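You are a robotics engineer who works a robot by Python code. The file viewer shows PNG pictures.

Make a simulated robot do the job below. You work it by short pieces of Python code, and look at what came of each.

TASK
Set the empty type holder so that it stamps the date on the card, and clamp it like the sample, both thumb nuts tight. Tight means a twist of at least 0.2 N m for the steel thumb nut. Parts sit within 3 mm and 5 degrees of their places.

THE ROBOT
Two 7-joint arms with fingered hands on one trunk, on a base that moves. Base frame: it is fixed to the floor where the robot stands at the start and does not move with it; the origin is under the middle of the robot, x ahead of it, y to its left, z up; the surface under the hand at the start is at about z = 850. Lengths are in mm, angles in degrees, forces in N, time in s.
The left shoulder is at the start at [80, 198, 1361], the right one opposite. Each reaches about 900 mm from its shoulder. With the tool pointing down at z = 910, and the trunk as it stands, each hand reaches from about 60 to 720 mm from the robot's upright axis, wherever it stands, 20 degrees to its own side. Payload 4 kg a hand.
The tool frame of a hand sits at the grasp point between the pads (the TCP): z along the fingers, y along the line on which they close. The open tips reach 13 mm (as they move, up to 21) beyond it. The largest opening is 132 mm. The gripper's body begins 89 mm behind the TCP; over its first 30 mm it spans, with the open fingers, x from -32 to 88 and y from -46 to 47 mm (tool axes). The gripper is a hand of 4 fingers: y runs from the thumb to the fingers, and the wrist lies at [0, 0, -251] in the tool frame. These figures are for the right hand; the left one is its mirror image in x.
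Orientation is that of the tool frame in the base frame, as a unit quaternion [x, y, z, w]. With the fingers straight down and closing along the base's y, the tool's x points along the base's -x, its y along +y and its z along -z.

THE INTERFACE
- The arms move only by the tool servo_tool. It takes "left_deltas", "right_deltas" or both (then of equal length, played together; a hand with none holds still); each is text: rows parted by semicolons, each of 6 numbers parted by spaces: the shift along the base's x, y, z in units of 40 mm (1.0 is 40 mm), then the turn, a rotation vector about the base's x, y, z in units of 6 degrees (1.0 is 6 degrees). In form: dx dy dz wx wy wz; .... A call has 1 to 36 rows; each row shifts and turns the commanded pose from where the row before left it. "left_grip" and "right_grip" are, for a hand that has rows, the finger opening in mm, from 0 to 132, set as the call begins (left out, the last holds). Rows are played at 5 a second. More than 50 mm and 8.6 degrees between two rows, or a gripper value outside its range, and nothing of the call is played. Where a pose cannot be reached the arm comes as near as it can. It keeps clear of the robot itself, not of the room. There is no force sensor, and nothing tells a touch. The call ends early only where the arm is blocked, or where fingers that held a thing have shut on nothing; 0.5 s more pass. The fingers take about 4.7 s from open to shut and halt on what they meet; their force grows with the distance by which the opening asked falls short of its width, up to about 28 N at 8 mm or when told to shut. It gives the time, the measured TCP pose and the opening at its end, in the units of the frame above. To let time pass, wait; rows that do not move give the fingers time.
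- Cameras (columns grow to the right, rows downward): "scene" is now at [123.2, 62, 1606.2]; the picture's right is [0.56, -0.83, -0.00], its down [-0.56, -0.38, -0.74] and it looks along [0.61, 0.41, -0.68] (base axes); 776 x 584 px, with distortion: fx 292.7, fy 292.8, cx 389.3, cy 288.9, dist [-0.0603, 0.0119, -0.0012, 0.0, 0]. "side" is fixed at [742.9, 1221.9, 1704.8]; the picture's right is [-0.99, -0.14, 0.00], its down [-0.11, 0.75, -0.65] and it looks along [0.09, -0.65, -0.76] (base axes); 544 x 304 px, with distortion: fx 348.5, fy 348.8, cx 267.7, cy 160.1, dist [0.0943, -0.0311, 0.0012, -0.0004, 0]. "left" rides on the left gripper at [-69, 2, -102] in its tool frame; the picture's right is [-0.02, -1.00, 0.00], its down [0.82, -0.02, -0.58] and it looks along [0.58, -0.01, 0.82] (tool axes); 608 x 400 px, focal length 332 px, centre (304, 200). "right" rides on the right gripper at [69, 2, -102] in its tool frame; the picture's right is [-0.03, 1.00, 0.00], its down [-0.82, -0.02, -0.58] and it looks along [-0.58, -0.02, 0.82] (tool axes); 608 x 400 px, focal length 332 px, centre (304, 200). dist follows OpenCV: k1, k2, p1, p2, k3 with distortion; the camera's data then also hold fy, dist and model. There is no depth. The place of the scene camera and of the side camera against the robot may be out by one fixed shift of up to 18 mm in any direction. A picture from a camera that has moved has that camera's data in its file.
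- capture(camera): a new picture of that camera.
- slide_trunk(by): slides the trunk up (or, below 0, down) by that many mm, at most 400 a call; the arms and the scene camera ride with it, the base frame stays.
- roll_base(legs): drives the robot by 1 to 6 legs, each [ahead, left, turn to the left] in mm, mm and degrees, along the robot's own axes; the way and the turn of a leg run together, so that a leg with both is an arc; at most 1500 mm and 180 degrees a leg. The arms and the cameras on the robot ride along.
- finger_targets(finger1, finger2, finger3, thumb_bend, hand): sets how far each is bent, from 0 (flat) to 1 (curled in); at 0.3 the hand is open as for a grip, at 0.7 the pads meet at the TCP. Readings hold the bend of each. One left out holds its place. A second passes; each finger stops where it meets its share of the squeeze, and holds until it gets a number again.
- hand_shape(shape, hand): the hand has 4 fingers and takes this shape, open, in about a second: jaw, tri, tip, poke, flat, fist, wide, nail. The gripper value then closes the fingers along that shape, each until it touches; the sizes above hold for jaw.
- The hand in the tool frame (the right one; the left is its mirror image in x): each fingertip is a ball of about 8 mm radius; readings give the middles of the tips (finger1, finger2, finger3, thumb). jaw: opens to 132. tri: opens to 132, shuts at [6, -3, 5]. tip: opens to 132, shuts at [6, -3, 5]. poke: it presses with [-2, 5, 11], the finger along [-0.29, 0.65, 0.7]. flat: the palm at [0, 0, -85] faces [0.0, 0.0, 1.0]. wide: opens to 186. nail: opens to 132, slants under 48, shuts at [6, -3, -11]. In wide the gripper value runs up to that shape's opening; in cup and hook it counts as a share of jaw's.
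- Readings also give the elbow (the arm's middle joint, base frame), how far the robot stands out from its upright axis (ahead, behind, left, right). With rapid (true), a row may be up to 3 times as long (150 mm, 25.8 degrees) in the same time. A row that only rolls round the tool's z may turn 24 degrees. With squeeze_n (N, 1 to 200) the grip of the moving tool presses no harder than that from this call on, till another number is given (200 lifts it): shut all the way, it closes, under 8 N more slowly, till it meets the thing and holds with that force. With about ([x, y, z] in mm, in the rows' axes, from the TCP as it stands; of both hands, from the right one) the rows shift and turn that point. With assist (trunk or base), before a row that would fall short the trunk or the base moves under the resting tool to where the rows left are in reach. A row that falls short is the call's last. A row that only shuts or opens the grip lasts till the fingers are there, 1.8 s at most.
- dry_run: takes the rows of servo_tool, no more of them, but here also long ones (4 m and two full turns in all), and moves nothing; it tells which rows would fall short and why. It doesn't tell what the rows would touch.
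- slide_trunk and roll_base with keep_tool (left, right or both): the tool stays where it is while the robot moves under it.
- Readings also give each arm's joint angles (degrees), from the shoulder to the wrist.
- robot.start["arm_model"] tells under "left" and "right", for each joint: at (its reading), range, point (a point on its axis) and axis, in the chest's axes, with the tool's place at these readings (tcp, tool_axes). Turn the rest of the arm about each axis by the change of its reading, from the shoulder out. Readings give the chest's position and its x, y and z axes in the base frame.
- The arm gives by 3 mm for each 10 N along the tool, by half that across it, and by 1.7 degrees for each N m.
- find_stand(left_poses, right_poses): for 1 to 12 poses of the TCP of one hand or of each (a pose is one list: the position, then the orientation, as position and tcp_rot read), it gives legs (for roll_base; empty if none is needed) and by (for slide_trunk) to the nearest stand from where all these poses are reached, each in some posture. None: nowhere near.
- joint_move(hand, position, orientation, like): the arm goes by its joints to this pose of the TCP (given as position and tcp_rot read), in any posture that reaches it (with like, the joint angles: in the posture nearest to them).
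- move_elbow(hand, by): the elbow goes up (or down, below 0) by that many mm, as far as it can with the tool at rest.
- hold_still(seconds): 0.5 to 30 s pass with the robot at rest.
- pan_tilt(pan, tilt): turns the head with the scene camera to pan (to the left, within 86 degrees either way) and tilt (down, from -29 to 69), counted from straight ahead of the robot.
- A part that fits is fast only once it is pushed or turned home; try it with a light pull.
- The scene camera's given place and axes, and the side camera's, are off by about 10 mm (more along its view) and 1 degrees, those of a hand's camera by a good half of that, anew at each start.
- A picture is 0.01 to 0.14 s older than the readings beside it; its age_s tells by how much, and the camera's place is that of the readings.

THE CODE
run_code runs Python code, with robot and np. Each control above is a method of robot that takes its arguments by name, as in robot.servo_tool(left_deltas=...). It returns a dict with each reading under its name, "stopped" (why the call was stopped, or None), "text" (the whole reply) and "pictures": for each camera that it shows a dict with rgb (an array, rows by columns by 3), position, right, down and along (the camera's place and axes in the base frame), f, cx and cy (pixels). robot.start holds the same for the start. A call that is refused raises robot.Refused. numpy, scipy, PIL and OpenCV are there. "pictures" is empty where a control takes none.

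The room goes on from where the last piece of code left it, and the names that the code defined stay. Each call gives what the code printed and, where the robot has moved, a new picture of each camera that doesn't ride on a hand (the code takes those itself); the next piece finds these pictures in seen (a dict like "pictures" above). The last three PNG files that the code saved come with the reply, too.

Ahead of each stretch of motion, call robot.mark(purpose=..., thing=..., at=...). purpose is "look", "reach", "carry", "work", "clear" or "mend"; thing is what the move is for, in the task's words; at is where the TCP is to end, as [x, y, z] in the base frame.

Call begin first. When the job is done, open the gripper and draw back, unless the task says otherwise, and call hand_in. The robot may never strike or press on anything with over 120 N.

Request:
begin()

```text
The code runs in /workdir/runs/start0.
clock: 0.0
left_position: [350.4, 398.0, 986.7]
left_tcp_rot: [0.0, 1.0, 0.0, 0.0]
left_gripper_width: 131.6
left_shape: jaw
left_bend: [0.3, 0.3, 0.3, 0.3]
left_fingertips: [[-17.7, 74.0, 4.9], [18.8, 74.4, 5.0], [18.5, -73.1, 5.2], [-17.8, -73.9, 4.5]]
left_joint angles: [36.4, -39.7, 87.4, 66.8, 63.4, -152.0, 117.0]
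left_elbow: [113.1, 222.8, 1144.7]
right_position: [609.8, 91.8, 1068.7]
right_tcp_rot: [0.001, 1.0, 0.0, 0.0]
right_gripper_width: 131.9
right_shape: jaw
right_bend: [0.3, 0.3, 0.3, 0.3]
right_fingertips: [[18.0, 74.3, 4.3], [-18.3, 74.5, 4.6], [-17.3, -73.4, 5.3], [18.3, -73.6, 4.7]]
right_joint angles: [-28.7, 50.7, 26.0, 33.6, 124.2, 142.5, 62.9]
right_elbow: [342.6, -53.1, 1252.4]
trunk travel left (down, up): [-771.0, 69.0]
robot x, y, heading: [-1.7, -1.6, -0.0]
stands out: [666.0, 275.0, 481.0, 288.0]
chest position: [3.1, 2.2, 1361.1]
chest axes: [[1.0, 0.0, -0.0023], [0.0, 1.0, -0.0013], [0.0023, 0.0013, 1.0]]
head pan, tilt: [33.8, 42.4]
at 0 s; pictures: scene, side
```

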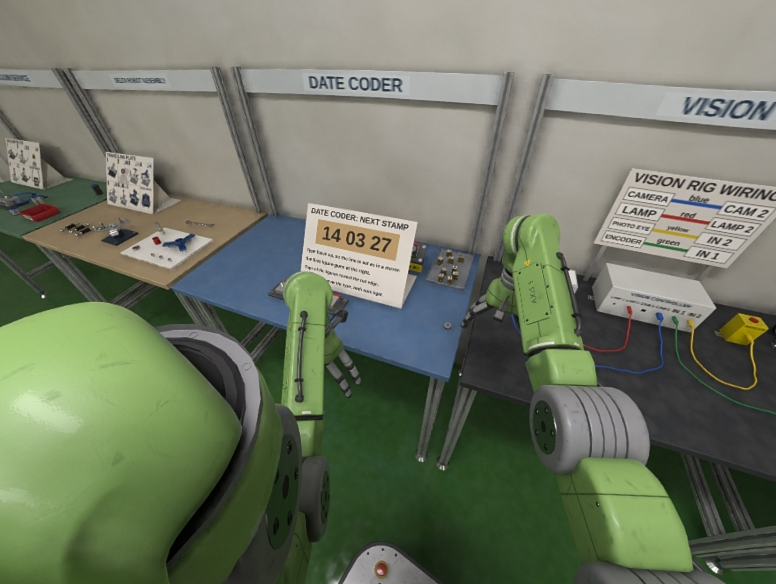

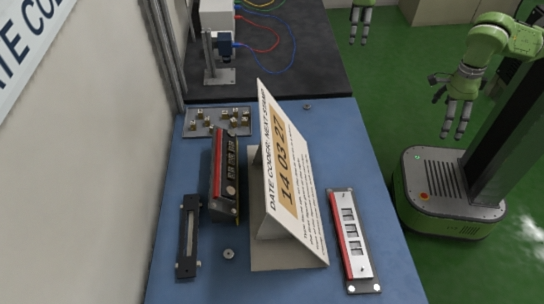

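```python
import cv2, json
from PIL import Image
print(robot.start.keys())
print(robot.start['text'][:200])
print(json.dumps(robot.start['arm_model']))
P=robot.start['pictures']
for k,v in P.items():
    print(k,{a:(b if a!='rgb' else b.shape) for a,b in v.items()})
def crop(p,box,s,name):
    rgb=p['rgb'] if isinstance(p,dict) else p
    x0,y0,x1,y1=box
    im=cv2.resize(np.ascontiguousarray(rgb[y0:y1,x0:x1]),None,fx=s,fy=s,interpolation=cv2.INTER_CUBIC)
    Image.fromarray(im).save(name)
crop(P['scene'],(260,190,500,390),5,'a.png')
crop(P['side'],(150,70,410,304),5,'b.png')
```

```text
dict_keys(['stopped', 'text', 'clock', 'left_position', 'left_tcp_rot', 'left_gripper_width', 'left_shape', 'left_bend', 'left_fingertips', 'left_joint angles', 'left_elbow', 'right_position', 'right_tcp_rot', 'right_gripper_width', 'right_shape', 'right_bend', 'right_fingertips', 'right_joint angles', 'right_elbow', 'trunk travel left (down, up)', 'robot x, y, heading', 'stands out', 'chest position', 'chest axes', 'head pan, tilt', 'pictures', 'arm_model'])
clock: 0.0
left_position: [350.4, 398.0, 986.7]
left_tcp_rot: [0.0, 1.0, 0.0, 0.0]
left_gripper_width: 131.6
left_shape: jaw
left_bend: [0.3, 0.3, 0.3, 0.3]
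left_fingertips: [[-17.7, 74.0, 4.9], [18.8
{"left": {"at": [36.45, -39.75, 87.41, 66.79, 63.44, -151.95, 116.98], "range": [[-107.0, 107.0], [-66.0, 124.0], [-26.0, 95.0], [2.0, 147.0], [-164.0, 164.0], [-164.0, 164.0], [-172.0, 172.0]], "point": [[76.6, 195.6, 100.6], [76.8, 195.8, 0.6], [-9.2, 132.1, -128.8], [110.4, 220.4, -214.9], [193.8, 282.1, -207.0], [345.6, 394.2, -120.6], [345.9, 394.4, -190.6]], "axis": [[-0.0023, -0.0013, 1.0], [0.5941, -0.8044, 0.0003], [0.5941, -0.8044, 0.0003], [0.5941, -0.8044, 0.0003], [-0.7313, -0.5402, -0.4164], [-0.3954, -0.773, 0.4961], [-0.0042, -0.0031, 1.0]], "slides": [false, false, false, false, false, false, false], "tcp": [346.6, 394.9, -372.0], "tool_axes": [[-1.0, 0.0005, -0.0042], [0.0005, 1.0, 0.0031], [0.0042, 0.0031, -1.0]]}, "right": {"at": [-28.67, 50.67, 25.96, 33.61, 124.19, 142.46, 62.89], "range": [[-107.0, 107.0], [-66.0, 124.0], [-26.0, 95.0], [2.0, 147.0], [-164.0, 164.0], [-164.0, 164.0], [-172.0, 172.0]], "point": [[76.6, -199.4, 100.1], [76.8, -199.3, 0.1], [191.1, -136.8, -106.0], [341.7, -54.4, -109.4], [433.1, -4.5, -109.1], [603.7, 88.8, -36.8], [604.0, 88.9, -106.8]], "axis": [[0.0023, 0.0013, -1.0], [0.4798, -0.8774, 0.0], [0.4798, -0.8774, 0.0], [0.4798, -0.8774, 0.0], [0.8224, 0.4497, 0.3485], [0.3968, 0.7717, -0.497], [0.0038, 0.0021, -1.0]], "slides": [false, false, false, false, false, false, false], "tcp": [604.7, 89.3, -288.1], "tool_axes": [[-1.0, 0.0004, -0.0038], [0.0004, 1.0, 0.0021], [0.0038, 0.0021, -1.0]]}}
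scene {'position': array([ 123.2,   62. , 1606.2]), 'right': array([ 5.562e-01, -8.310e-01, -2.000e-04]), 'down': array([-0.5625, -0.3763, -0.7361]), 'along': array([ 0.6117,  0.4096, -0.6768]), 'f': 292.7, 'cx': 389.3, 'cy': 288.9, 'fy': 292.8, 'dist': array([-0.0603,  0.0119, -0.0012,  0.    ,  0.    ]), 'model': 'radial', 'age_s': 0.036, 'rgb': (584, 776, 3)}
right {'position': array([ 540.8,   94.2, 1171.5]), 'right': array([ 2.660e-02,  9.997e-01, -5.000e-04]), 'down': array([ 0.8163, -0.0215,  0.5771]), 'along': array([ 0.5769, -0.0158, -0.8167]), 'f': 332.5, 'cx': 304.0, 'cy': 200.0, 'age_s': 0.041, 'rgb': (400, 608, 3)}
left {'position': array([ 419.8,  399.3, 1087.5]), 'right': array([ 0.0249, -0.9997, -0.    ]), 'down': array([-0.8151, -0.0203,  0.5789]), 'along': array([-0.5787, -0.0144, -0.8154]), 'f': 332.5, 'cx': 304.0, 'cy': 200.0, 'age_s': 0.039, 'rgb': (400, 608, 3)}
side {'position': array([ 742.9, 1221.9, 1704.8]), 'right': array([-0.9894, -0.145 ,  0.    ]), 'down': array([-0.11  ,  0.7502, -0.652 ]), 'along': array([ 0.0945, -0.6451, -0.7582]), 'f': 348.5, 'cx': 267.7, 'cy': 160.1, 'fy': 348.8, 'dist': array([ 0.0943, -0.0311,  0.0012, -0.0004,  0.    ]), 'model': 'radial', 'age_s': 0.04, 'rgb': (304, 544, 3)}
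at 0 s; pictures: a.png, b.png
```

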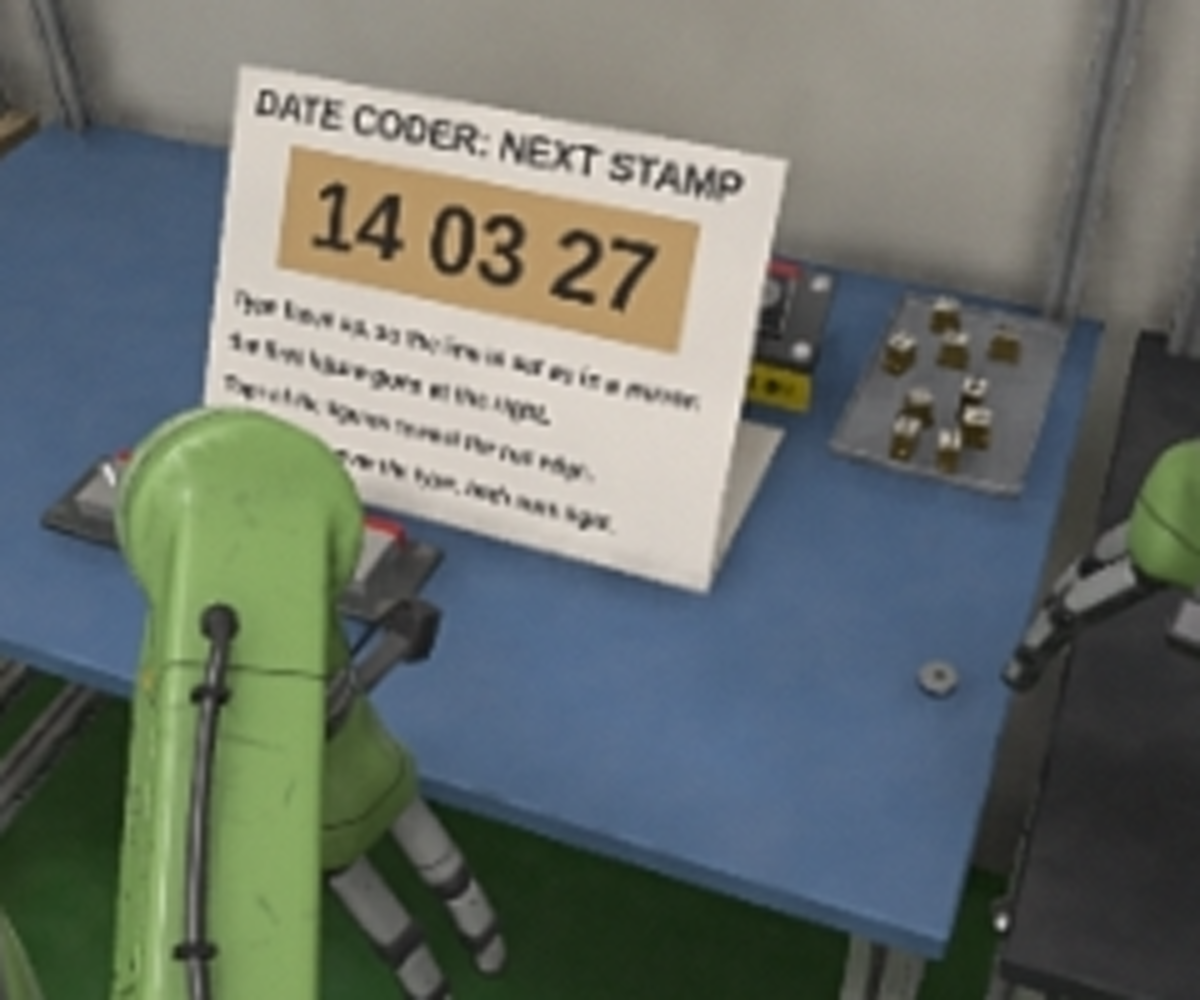

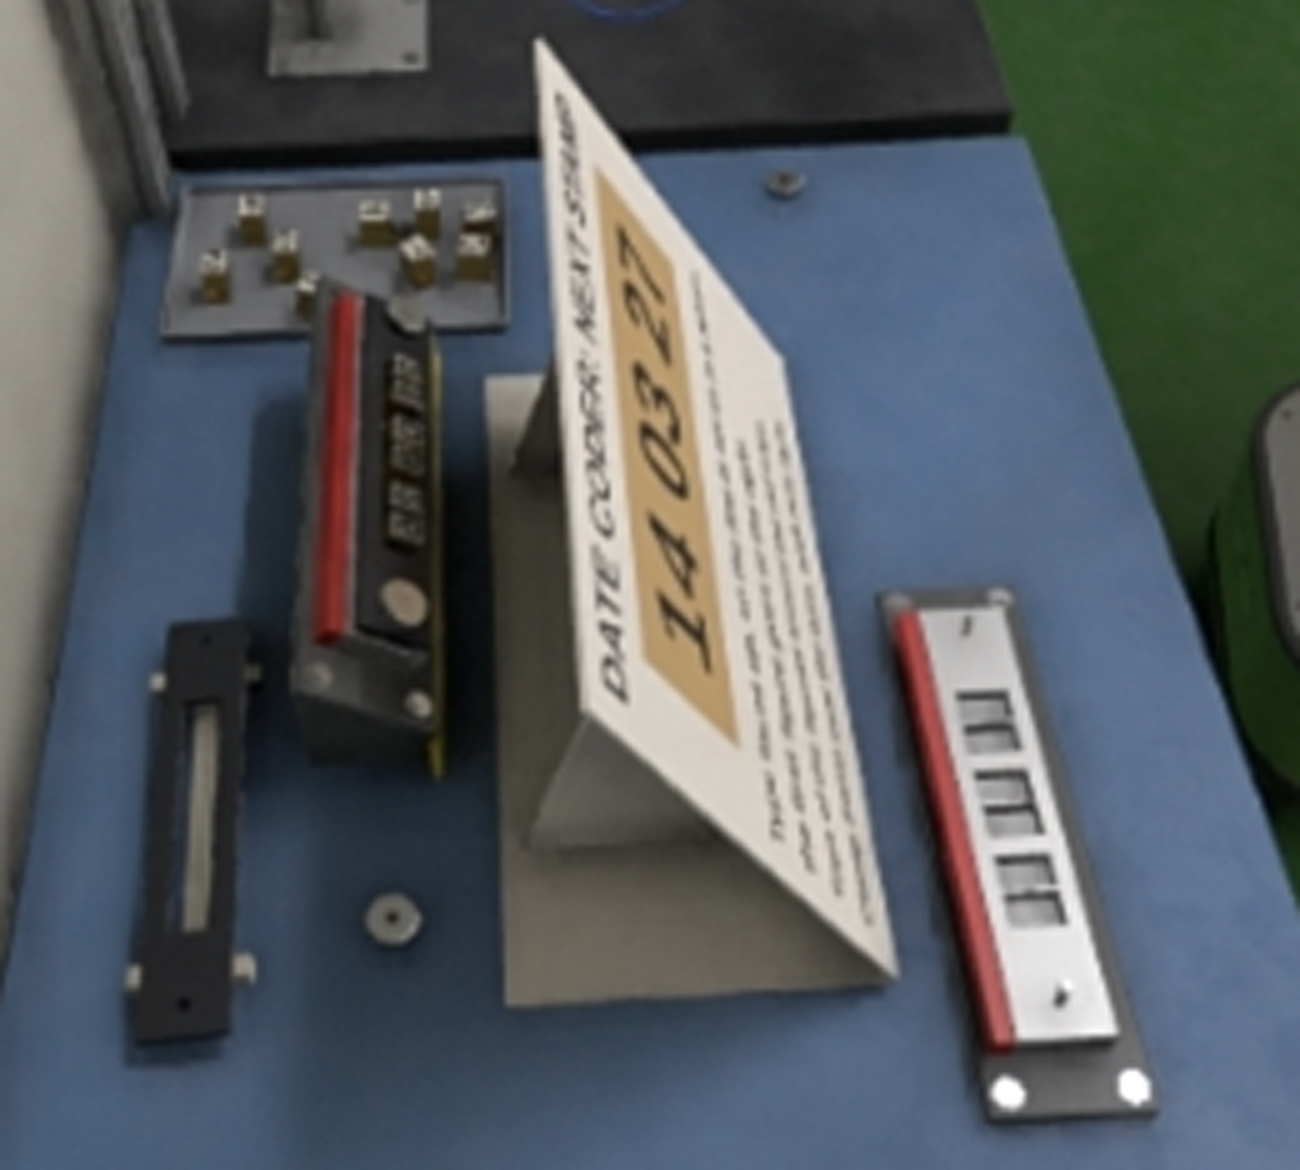

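```python
def ray(p,u,v):
    fx=p['f']; fy=p.get('fy',fx)
    if 'dist' in p and p['dist'] is not None:
        K=np.array([[fx,0,p['cx']],[0,fy,p['cy']],[0,0,1.]])
        x,y=cv2.undistortPoints(np.array([[[u,v]]],float),K,np.array(p['dist'],float))[0,0]
    else:
        x=(u-p['cx'])/fx; y=(v-p['cy'])/fy
    d=x*np.array(p['right'])+y*np.array(p['down'])+np.array(p['along'])
    return np.array(p['position'],float),d/np.linalg.norm(d)
def onz(p,u,v,z):
    o,d=ray(p,u,v); return o+d*(z-o[2])/d[2]
def proj(p,X):
    X=np.atleast_2d(X).astype(float)-p['position']
    c=np.stack([X@p['right'],X@p['down'],X@p['along']],1)
    fx=p['f']; fy=p.get('fy',fx)
    K=np.array([[fx,0,p['cx']],[0,fy,p['cy']],[0,0,1.]])
    d=np.array(p['dist'],float) if 'dist' in p else np.zeros(5)
    return cv2.projectPoints(c,np.zeros(3),np.zeros(3),K,d)[0][:,0]
def tri(obs):
    A=np.zeros((3,3));b=np.zeros(3);R=[]
    for p,u,v in obs:
        o,d=ray(p,u,v);M=np.eye(3)-np.outer(d,d);A+=M;b+=M@o;R.append((o,M))
    X=np.linalg.solve(A,b)
    return X,[round(float(np.linalg.norm(M@(X-o))),1) for o,M in R]
np.set_printoptions(precision=1,suppress=True,linewidth=160)
S=P['scene'];D=P['side']
sc=lambda x,y:(S,260+(x+.5)/5-.5,190+(y+.5)/5-.5)
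sd=lambda x,y:(D,150+(x+.5)/5-.5,70+(y+.5)/5-.5)
for n,a,b in [('nut1',(937,677),(785,180)),('card tl',(241,66),(583,712)),('card tr',(789,160),(539,37)),('card br',(709,591),(783,358)),('table fr',(945,945),(1025,138)),('table br',(1102,323),(130,220)),('tray fl',(832,450),(508,328)),('tray fr',(1020,490),(506,180)),('holder base far r',(443,550),(877,593))]:
    print(n,*tri([sc(*a),sd(*b)]),onz(*sc(*a),850),onz(*sd(*b),850))
for n,b,z in [('nut2',(392,917),858),('plate h1',(184,1003),865),('plate h2',(207,640),865),('stud1',(1061,997),870),('stud2',(966,630),870),('base',(1158,1112),855),('base',(985,1118),855),('base',(1013,588),855),('card foot',(505,1005),850),('card foot',(895,980),850),('card foot',(487,378),850),('tray',(165,335),855),('tray',(190,187),855),('tbl',(1300,900),850),('tblback',(5,980),850)]:
    print(n,onz(*sd(*b),z))
Image.fromarray(P['left']['rgb']).save('a.png');Image.fromarray(P['right']['rgb']).save('b.png')
```

```text
nut1 [742.6 248.7 880.9] [3.0, 3.0] [765.3 257.6 850. ] [744.9 208.9 850. ]
card tl [ 792.6  862.7 1120.4] [7.8, 7.8] [1149.5 1306.8  850. ] [825.3 688.9 850. ]
card tr [ 879.5  453.  1131.3] [7.1, 7.1] [1308.5  682.8  850. ] [954.9  62.3 850. ]
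card br [731.2 416.6 873.2] [2.2, 2.2] [747.9 428.4 850. ] [732.6 392.2 850. ]
table fr [572.5 162.1 870.4] [0.7, 0.7] [584.2 165.2 850. ] [568.8 135.5 850. ]
table br [1217.5  314.6  845.6] [3.5, 3.5] [1216.9  312.7  850. ] [1211.7  323.2  850. ]
tray fl [913.7 417.4 872.9] [4.3, 4.3] [932.6 429.2 850. ] [922.1 391.  850. ]
tray fr [941.2 276.4 880.3] [2.5, 2.5] [971.8 285.9 850. ] [950.6 238.8 850. ]
holder base far r [662.  597.2 870.6] [2.6, 2.6] [674.3 612.9 850. ] [662.2 580.  850. ]
nut2 [904.2 829.9 858. ]
plate h1 [994.4 891.2 865. ]
plate h2 [1046.4  680.9  865. ]
stud1 [566.5 827.3 870. ]
stud2 [612.5 613.9 870. ]
base [520.3 870.  855. ]
base [601.4 886.1 855. ]
base [582.6 568.  855. ]
card foot [838.8 864.2 850. ]
card foot [644.8 822.  850. ]
card foot [927.7 439.5 850. ]
tray [1149.7  436.7  855. ]
tray [1177.1  287.1  855. ]
tbl [438.6 745.  850. ]
tblback [1091.6  885.4  850. ]
at 0 s; pictures: a.png, b.png
```

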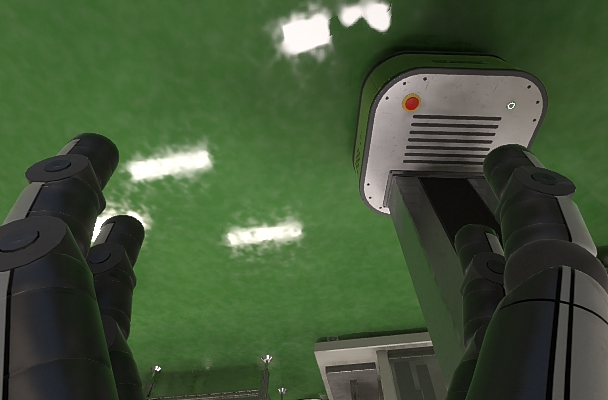

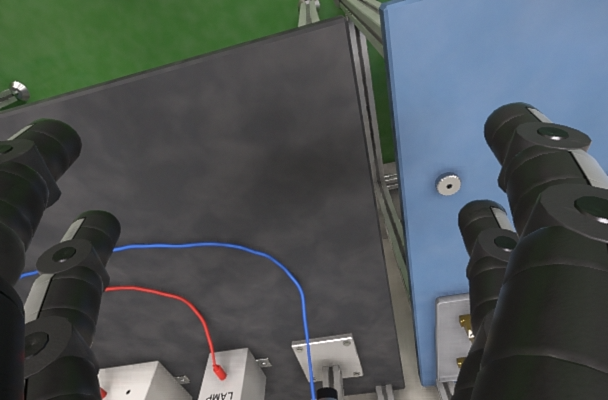

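```python
Rr=P['right']
print(tri([(Rr,448,185),sc(937,677)]),tri([(Rr,448,185),sd(785,180)]),onz(Rr,448,185,858))
print(tri([(Rr,383,6),sc(945,945)]),tri([(Rr,383,6),sd(1025,138)]),onz(Rr,383,6,850))
print(tri([(Rr,421,386),sc(1102,323)]),tri([(Rr,421,386),sd(130,220)]),onz(Rr,421,386,850))
print(tri([(Rr,437,297),sc(1020,490)]),tri([(Rr,437,297),sd(506,180)]),onz(Rr,437,297,855))
crop(Rr,(370,150,570,400),5,'a.png')
crop(D,(170,90,270,150),12,'b.png')
crop(S,(415,235,485,295),14,'c.png')
```

```text
(array([746.3, 250.2, 865.4]), [5.2, 5.2]) (array([740.8, 241.1, 874. ]), [4.7, 4.7]) [745.9 249.7 858. ]
(array([568.9, 158.3, 873.6]), [3.6, 3.6]) (array([570.6, 156. , 865.8]), [1.5, 1.5]) [570.6 159.5 850. ]
(array([1230.9,  312.3,  842.6]), [3.8, 3.8]) (array([1220.6,  309. ,  843.6]), [6.0, 6.0]) [1219.5  305.   850. ]
(array([983.6, 292.5, 831.3]), [6.5, 6.5]) (array([938.8, 270.2, 868.9]), [8.7, 8.7]) [943.7 278.6 855. ]
at 0 s; pictures: a.png, b.png, c.png
```

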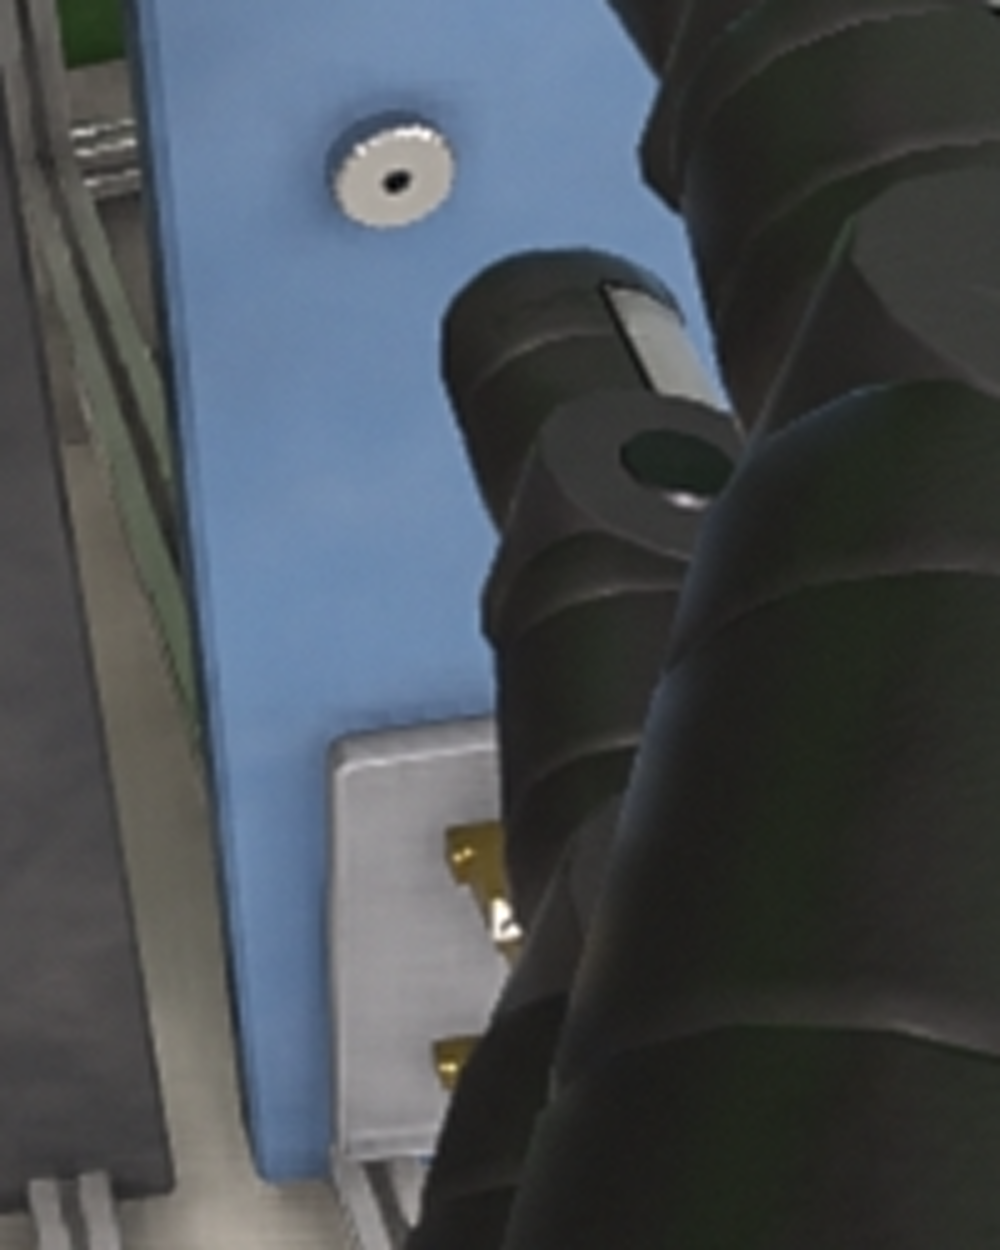

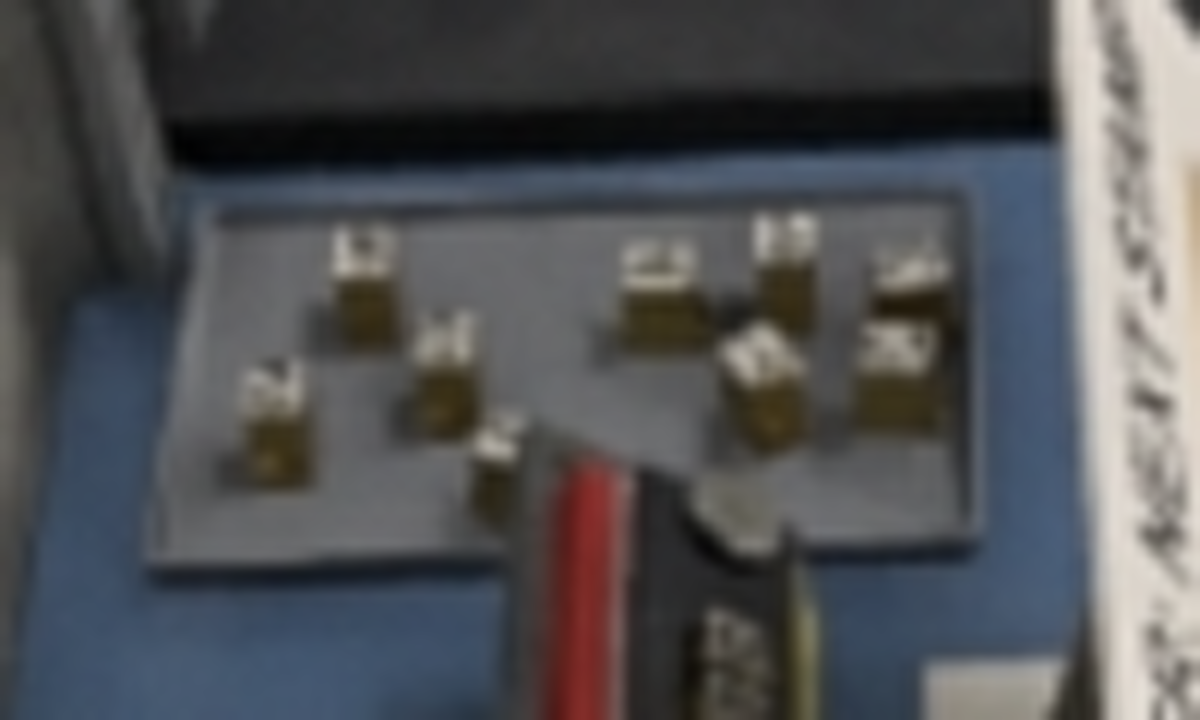

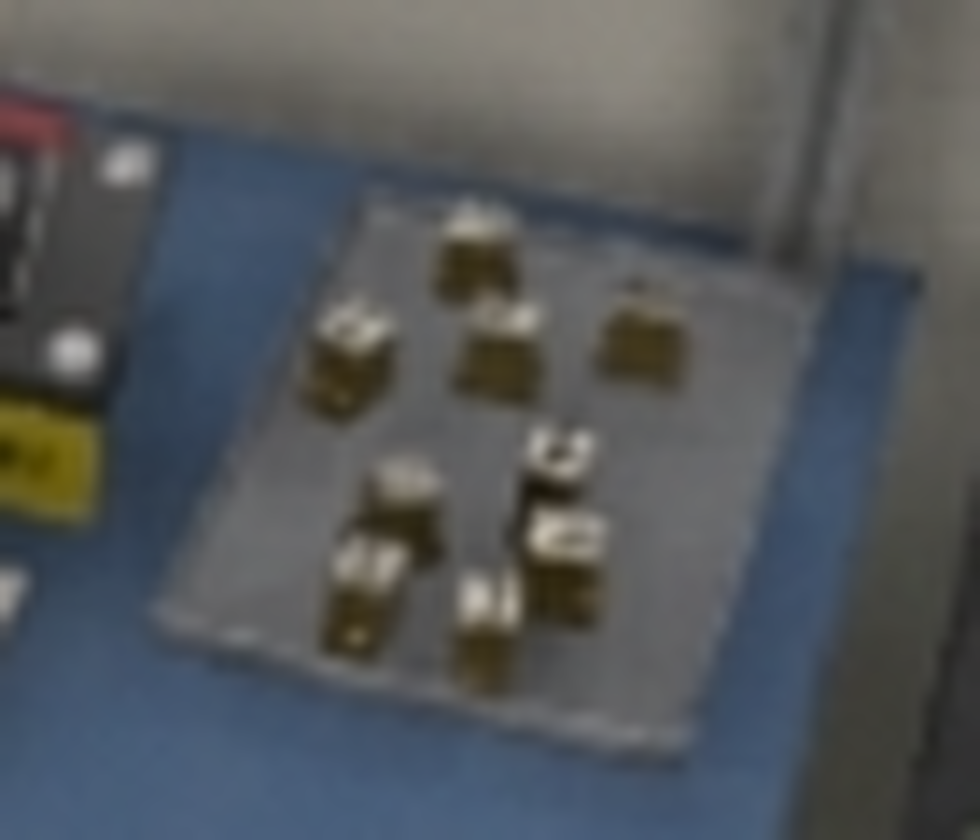

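```python
L=P['left']
print('estop',tri([(L,411,103),(S,381,569),(D,424,196)]),tri([(L,411,103),(D,424,196)]))
print('led',tri([(L,511,105),(D,417,157)]))
crop(D,(380,0,544,260),5,'a.png')
crop(L,(330,40,570,400),3,'b.png')
crop(S,(130,260,530,584),3,'c.png')
for n,b in [('tbl fl',(171,288)),('tbl bl',(268,214)),('tbl fr',(449,379)),('tbl br',(480,254))]: print(n,onz(S,*b,850))
for n,b in [('leg',(422,460)),('leg2',(442,468))]: print(n,onz(S,*b,0))
```

```text
estop (array([140.8, 120.2, 272. ]), [5.8, 10.5, 10.6]) (array([142.1, 130.9, 285.4]), [6.3, 6.3])
led (array([153.4, -97.4, 313.7]), [5.8, 5.8])
tbl fl [ 330.2 1239.1  850. ]
tbl bl [ 938.  1393.8  850. ]
tbl fr [583.7 163.6 850. ]
tbl br [1218.4  313.2  850. ]
leg [610.4 190.9   0. ]
leg2 [632.5  89.9   0. ]
at 0 s; pictures: a.png, b.png, c.png
```

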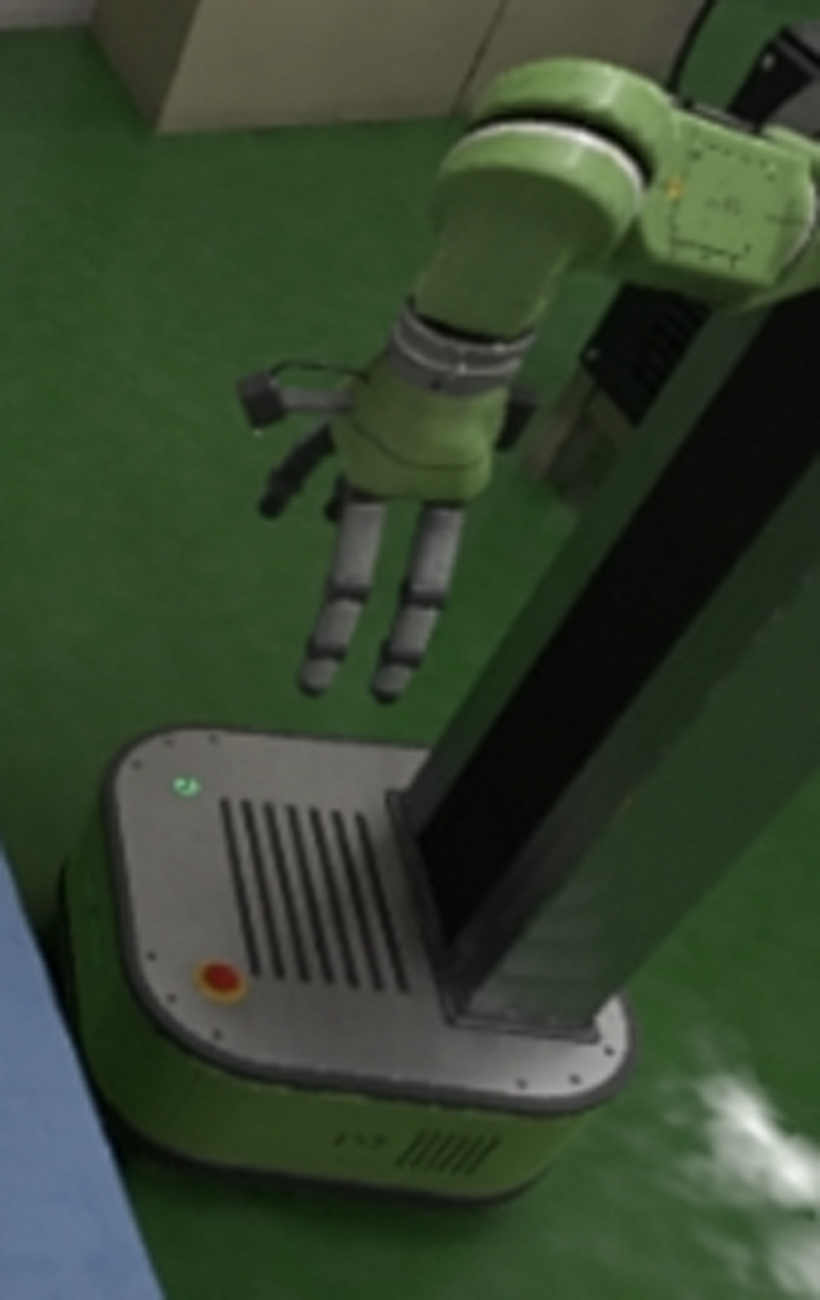

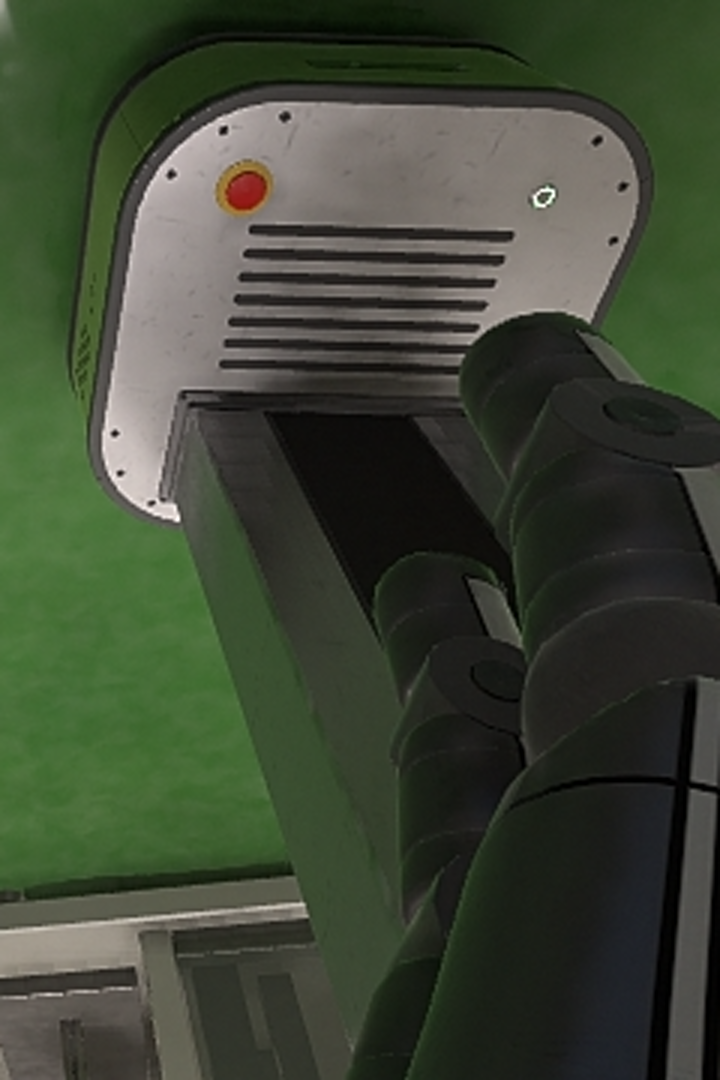

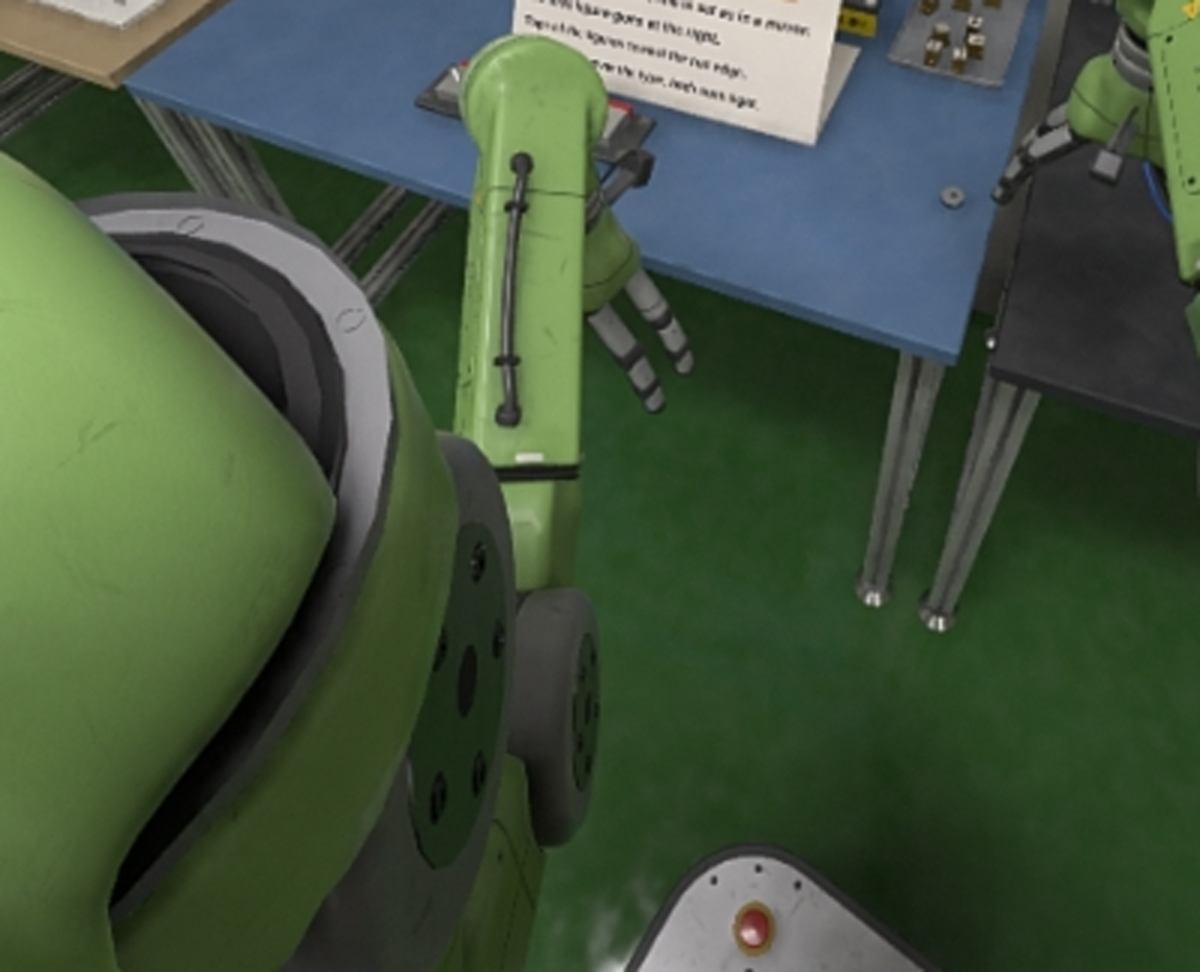

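```python
from scipy.spatial.transform import Rotation as Rot
from scipy.optimize import least_squares
AM=robot.start['arm_model']
def fk(hand,q):
    m=AM[hand]; R=np.eye(3); t=np.zeros(3); pts=[];ax=[]
    for i in range(7):
        p=np.array(m['point'][i]);a=np.array(m['axis'][i]);a=a/np.linalg.norm(a)
        pts.append(R@p+t);ax.append(R@a)
        Ri=Rot.from_rotvec(a*np.radians(q[i]-m['at'][i])).as_matrix()
        t=t+R@(p-Ri@p); R=R@Ri
    return R@np.array(m['tcp'])+t, R@np.array(m['tool_axes']).T, np.array(pts),np.array(ax)
for h in ('left','right'):
    p,R,pts,ax=fk(h,[0,0,0,0,0,0,0]); print(h,p);print(np.round(R,2).tolist());print(pts);print(np.round(ax,3).tolist())
for n,b in [('col fl',(190,408)),('col fr',(462,412)),('col bl',(172,497)),('top front',(400,85)),('top left',(105,300)),('top right',(625,270))]:
    print(n,onz(L,330+b[0]/3,40+b[1]/3,290))
for n,b in [('bot front',(330,36)),('bot left',(80,240))]:
    print(n,onz(L,330+b[0]/3,40+b[1]/3,50))
def perturb(p,x):
    q=dict(p);R=Rot.from_rotvec(np.radians(x[3:6])).as_matrix()
    q['position']=p['position']+x[:3]
    for k in ('right','down','along'): q[k]=R@p[k]
    return q
feat={'nut1':([sc(937,677),sd(785,180),(Rr,448.6,185.3)],858),'ctl':([sc(241,66),sd(583,712)],None),'ctr':([sc(789,160),sd(539,37)],None),'cbr':([sc(709,591),sd(783,358)],852),
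'tfr':([sc(945,943),sd(1025,138),(Rr,385,5)],850),'tbr':([sc(1102,323),sd(130,220),(Rr,422,386)],850),'trayfl':([sc(832,448),sd(508,326)],856),'trayfr':([sc(1020,488),sd(506,178),(Rr,437,303)],856),
'traybl':([sc(907,294),sd(163,333)],856),'traybr':([sc(1072,322),sd(188,185),(Rr,438,381)],856),'hb':([sc(443,550),sd(877,593)],854),'foot':([sc(786,430),sd(485,378)],852),'estop':([(S,381,569),(D,424,196),(L,411,103)],None)}
cams=[S,D,Rr,L]; sig=[(12,1),(12,1),(4,.4),(4,.4)]
def ci(p): return [i for i,c in enumerate(cams) if c is p][0]
def res(x):
    cs=[perturb(c,x[6*i:6*i+6]) for i,c in enumerate(cams)];r=[]
    for i in range(4): r+=list(x[6*i:6*i+3]/sig[i][0])+list(x[6*i+3:6*i+6]/sig[i][1])
    for j,(n,(obs,z)) in enumerate(feat.items()):
        X=x[24+3*j:27+3*j]
        for p,u,v in obs: r+=list((proj(cs[ci(p)],X)[0]-[u,v])/0.6)
        if z: r.append((X[2]-z)/1.5)
    r.append((x[24+5]-x[24+8])/1)
    return np.array(r)
x0=np.concatenate([np.zeros(24)]+[tri(o)[0] for o,z in feat.values()])
s=least_squares(res,x0); print(s.cost); print(s.x[:24].reshape(4,6))
F={n:s.x[24+3*j:27+3*j] for j,n in enumerate(feat)}
xS,xD=s.x[:6],s.x[6:12]; Dc=perturb(D,xD); Sc=perturb(S,xS)
d=F['tbr']-F['tfr']; TH=np.degrees(np.arctan2(d[1],d[0])); O=np.array([*F['tfr'][:2],0]); print(TH,O)
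Rz=lambda a:Rot.from_euler('z',a,degrees=True).as_matrix()
RB=Rz(TH)
toB=lambda X:(np.array(X)-O)@RB
toW=lambda B:np.array(B,float)@RB.T+O
for n in F: print(n,F[n],toB(F[n]))
for n,b,z in [('nut2',(392,917),858),('plate h1',(184,1003),865),('plate h2',(207,640),865),('stud1',(1061,1000),870),('stud2',(966,632),870),('base',(1158,1112),855),('base',(985,1118),855),('base',(1013,588),855),('card foot',(505,1005),850),('card foot',(897,978),850),('sample',(318,640),950),('sample',(345,295),950)]:
    print(n,toB(onz(Dc,*sd(*b)[1:],z)))
for b in [(275,390),(365,252),(445,338),(500,437),(660,265),(762,355),(785,237),(910,268),(897,348)]:
    print('type',toB(onz(Dc,170+(b[0]+.5)/12-.5,90+(b[1]+.5)/12-.5,880)))
print('tbl fl',toB(onz(Sc,171,288,850)),'leg',toB(onz(Sc,422,460,0)),'post',toB(onz(Dc,213,77,855)))
```

```text
left [  78.9  197.  -891.9]
[[-0.0, 1.0, 0.0], [1.0, 0.0, 0.0], [0.0, 0.0, -1.0]]
[[  76.6  195.6  100.6]
 [  76.8  195.8    0.6]
 [  77.3  195.9 -167.3]
 [ 113.7  196.1 -335.2]
 [  77.9  196.3 -432.9]
 [  78.4  196.6 -640.5]
 [  78.6  196.7 -710.5]]
[[-0.002, -0.001, 1.0], [-0.0, -1.0, -0.001], [-0.0, -1.0, -0.001], [-0.0, -1.0, -0.001], [-0.002, -0.001, 1.0], [-0.001, -0.867, 0.499], [-0.002, -0.001, 1.0]]
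right [  78.8 -198.2 -892.3]
[[0.0, 1.0, 0.0], [1.0, -0.0, 0.0], [0.0, 0.0, -1.0]]
[[  76.6 -199.4  100.1]
 [  76.8 -199.3    0.1]
 [  77.2 -199.1 -167.9]
 [ 113.6 -198.8 -335.7]
 [  77.8 -198.8 -433.5]
 [  78.3 -198.5 -641. ]
 [  78.4 -198.4 -711. ]]
[[0.002, 0.001, -1.0], [0.0, -1.0, -0.001], [0.0, -1.0, -0.001], [0.0, -1.0, -0.001], [0.002, 0.001, -1.0], [0.001, -0.865, -0.501], [0.002, 0.001, -1.0]]
col fl [-57.6 137.4 290. ]
col fr [ -55.7 -117.7  290. ]
col bl [-160.7  136.6  290. ]
top front [233.5  28.7 290. ]
top left [ 49.6 231.  290. ]
top right [  88.3 -208.8  290. ]
bot front [220.9  -1.2  50. ]
bot left [  8.3 216.9  50. ]
71.6768724589655
[[-12.9 -15.2  -4.9   1.    0.1  -0.6]
 [ -6.6  13.4 -20.9  -0.4  -0.8  -0.3]
 [  2.2  -1.3  -3.7  -0.1   0.3  -0.1]
 [ -0.1   1.5  -0.5   0.2  -0.   -0.1]]
12.820941466514519 [570.6 158.6   0. ]
nut1 [743.9 245.6 858.5] [188.3  46.4 858.5]
ctl [ 797.6  874.  1114.7] [ 380.1  647.1 1114.7]
ctr [ 882.8  450.1 1115.1] [ 369.2  214.9 1115.1]
cbr [734.1 418.2 852.5] [217.1 216.8 852.5]
tfr [570.6 158.6 848.7] [  0.    0.  848.7]
tbr [1218.8  306.1  843.2] [664.8  -0.  843.2]
trayfl [918.3 416.1 856.3] [396.2 173.9 856.3]
trayfr [946.  272.8 858.8] [391.4  28.1 858.8]
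traybl [1144.2  456.3  857.2] [625.4 163.  857.2]
traybr [1168.4  317.8  860. ] [618.3  22.5 860. ]
hb [665.8 604.9 854. ] [191.9 414.  854. ]
foot [925.5 461.  851.8] [413.2 216.1 851.8]
estop [134.4 122.  242.5] [-433.4   61.1  242.5]
nut2 [477.4 594.6 858. ]
plate h1 [577.4 632.6 865. ]
plate h2 [580.5 418.5 865. ]
stud1 [156.1 671.2 870. ]
stud2 [151.6 456.9 870. ]
base [121.7 720.6 855. ]
base [201.9 717.5 855. ]
base [112.7 418.2 855. ]
card foot [422.7 642.3 850. ]
card foot [227.5 645.4 850. ]
sample [505.6 485.8 950. ]
sample [494.  231.4 950. ]
type [591.  116.4 880. ]
type [568.2  59.4 880. ]
type [544.1  99.  880. ]
type [527.7 141.7 880. ]
type [482.9  73.2 880. ]
type [454.2 114.7 880. ]
type [446.5  64.3 880. ]
type [410.6  81.5 880. ]
type [415.8 115.5 880. ]
tbl fl [  12. 1126.  850.] leg [32.9 33.2  0. ] post [ 529.9 -168.3  855. ]
at 0 s; pictures: none, as the robot has not moved
```

```python
R0=Rot.from_quat([0,1,0,0]).as_matrix()
def rows_text(rows): return '; '.join(' '.join('%.4f'%x for x in r) for r in rows)
def rows_between(poses):
    out=[]
    for (p0,Ra),(p1,Rb) in zip(poses[:-1],poses[1:]):
        out.append([*((np.array(p1)-p0)/40),*(np.degrees(Rot.from_matrix(Rb@Ra.T).as_rotvec())/6)])
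    return out
st=robot.start
def cur(h,r=None):
    r=r or st
    return np.array(r[h+'_position'],float),Rot.from_quat(r[h+'_tcp_rot']).as_matrix()
def trial(sh,hd,way,h='right'):
    # sh: right shoulder in bench frame, hd heading rel. bench
    ax=np.array([*sh,0])-Rz(hd)@np.array([80,-198 if h=='right' else 198,0])
    poses=[cur(h)]+[(Rz(-hd)@(np.array(w[:3])-ax),Rz(w[3]-hd)@R0) for w in way]
    r=robot.dry_run(**{h+'_deltas':rows_text(rows_between(poses))})
    print(sh,hd,ax,r['text'])
way=[(340,50,1000,0),(430,90,990,0),(591,116,885,0),(591,116,930,0),(300,110,930,20),(200,150,930,50),(160,230,930,70),(154,400,930,90),(154,628,930,90),(154,628,885,90)]
for sh,hd in [((20,155),25),((20,150),15),((20,145),5),((0,145),20)]:
    trial(sh,hd,way)
```

```text
(20, 155) 25 [-136.2  300.6    0. ] right hand would fall short: row 5, 6, 7, 8, 9, 10 (row 5: the arm would meet the robot's body; short by 12.0 mm and 1.0 degrees; another posture of the arm reaches the last pose; with assist the robot looks for a place from which the rows are in reach)
right fingertips at the last pose, as now bent (base frame): [[325.0, 188.0, 882.0], [340.0, 220.0, 882.0], [474.0, 158.0, 882.0], [459.0, 125.0, 882.0]]
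(20, 150) 15 [-108.5  320.5    0. ] right hand would fall short: row 5, 6, 7, 8, 9, 10 (row 5: the arm would meet the robot's body; short by 21.0 mm and 1.0 degrees; another posture of the arm reaches the last pose; with assist the robot looks for a place from which the rows are in reach)
right fingertips at the last pose, as now bent (base frame): [[255.0, 230.0, 882.0], [265.0, 264.0, 882.0], [408.0, 226.0, 882.0], [398.0, 191.0, 882.0]]
(20, 145) 5 [-77.  335.3   0. ] right hand would fall short: row 5, 6, 7, 8, 9, 10 (row 5: the arm would meet the robot's body; short by 38.0 mm and 3.0 degrees; the last pose is in reach with the trunk moved by 50.0 mm; with assist the robot looks for a place from which the rows are in reach)
right fingertips at the last pose, as now bent (base frame): [[179.0, 259.0, 882.0], [182.0, 295.0, 882.0], [329.0, 282.0, 882.0], [326.0, 246.0, 882.0]]
(0, 145) 20 [-142.9  303.7    0. ] right hand would fall short: row 6, 7, 8, 9, 10 (row 6: the arm would meet the robot's body; short by 97.0 mm and 27.0 degrees; another posture of the arm reaches the last pose; with assist the robot looks for a place from which the rows are in reach)
right fingertips at the last pose, as now bent (base frame): [[313.0, 210.0, 882.0], [325.0, 244.0, 882.0], [464.0, 194.0, 882.0], [452.0, 160.0, 882.0]]
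at 0 s; pictures: scene, side
```

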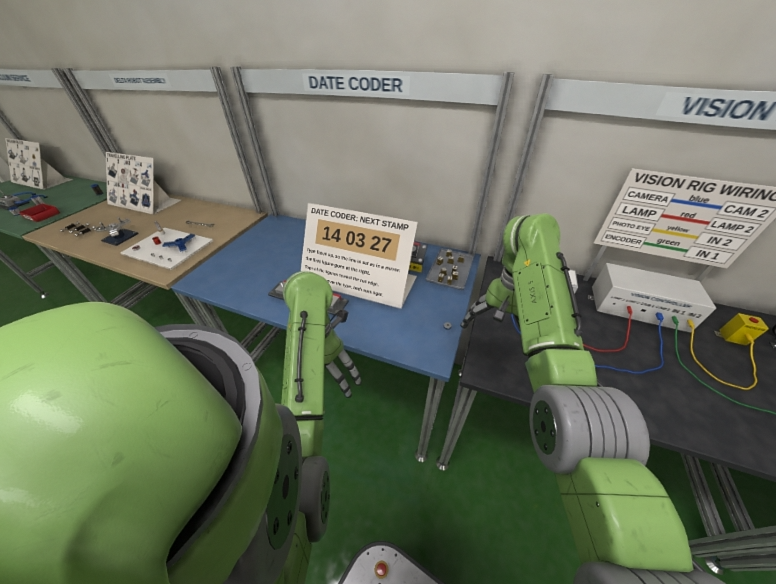

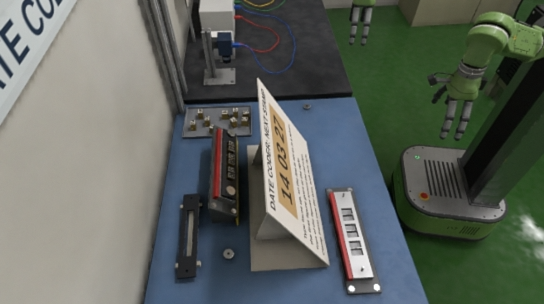

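```python
import re,time
def dry(h,poses,start=None):
    r=robot.dry_run(**{h+'_deltas':rows_text(rows_between([start or cur(h)]+poses))})
    return r
t0=time.time()
r=dry('right',[((600,-198,930),R0)]); print({k:v for k,v in r.items() if k!='pictures'})
for z in (860,930,1000):
  for yaw in (-30,0,30,60):
    dd=[500,400,350,300,275,250,225,200,175,150,125,100]
    poses=[(np.array([80+d*np.cos(np.radians(yaw)),-198+d*np.sin(np.radians(yaw)),z]),Rz(yaw)@R0) for d in dd]
    t=dry('right',poses)['text'].split('\n')[0]
    m=re.search(r'\(row (\d+): (.*?); short by ([\d.]+) mm and ([\d.]+)',t)
    print(z,yaw,(dd[int(m.group(1))-1],m.group(2),m.group(3),m.group(4)) if m else t)
print(time.time()-t0)
```

```text
{'stopped': None, 'text': 'every row is in reach\nright fingertips at the last pose, as now bent (base frame): [[580.0, -125.0, 927.0], [616.0, -125.0, 927.0], [616.0, -273.0, 927.0], [580.0, -273.0, 927.0]]', 'every row is in reach': '', 'right fingertips at the last pose, as now bent (base frame)': [[580.0, -125.0, 927.0], [616.0, -125.0, 927.0], [616.0, -273.0, 927.0], [580.0, -273.0, 927.0]]}
860 -30 (175, "the arm would meet the robot's body", '15.0', '0.0')
860 0 every row is in reach
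860 30 every row is in reach
860 60 every row is in reach
930 -30 (225, "the arm would meet the robot's body", '23.0', '0.0')
930 0 every row is in reach
930 30 every row is in reach
930 60 every row is in reach
1000 -30 (300, "the arm would meet the robot's body", '33.0', '0.0')
1000 0 (200, 'joint 2, 6 at its end (1 is at the shoulder)', '9.0', '0.0')
1000 30 (200, 'joint 2, 6 at its end (1 is at the shoulder)', '9.0', '0.0')
1000 60 (200, 'joint 2, 6 at its end (1 is at the shoulder)', '9.0', '0.0')
7.538050889968872
at 0 s; pictures: scene, side
```

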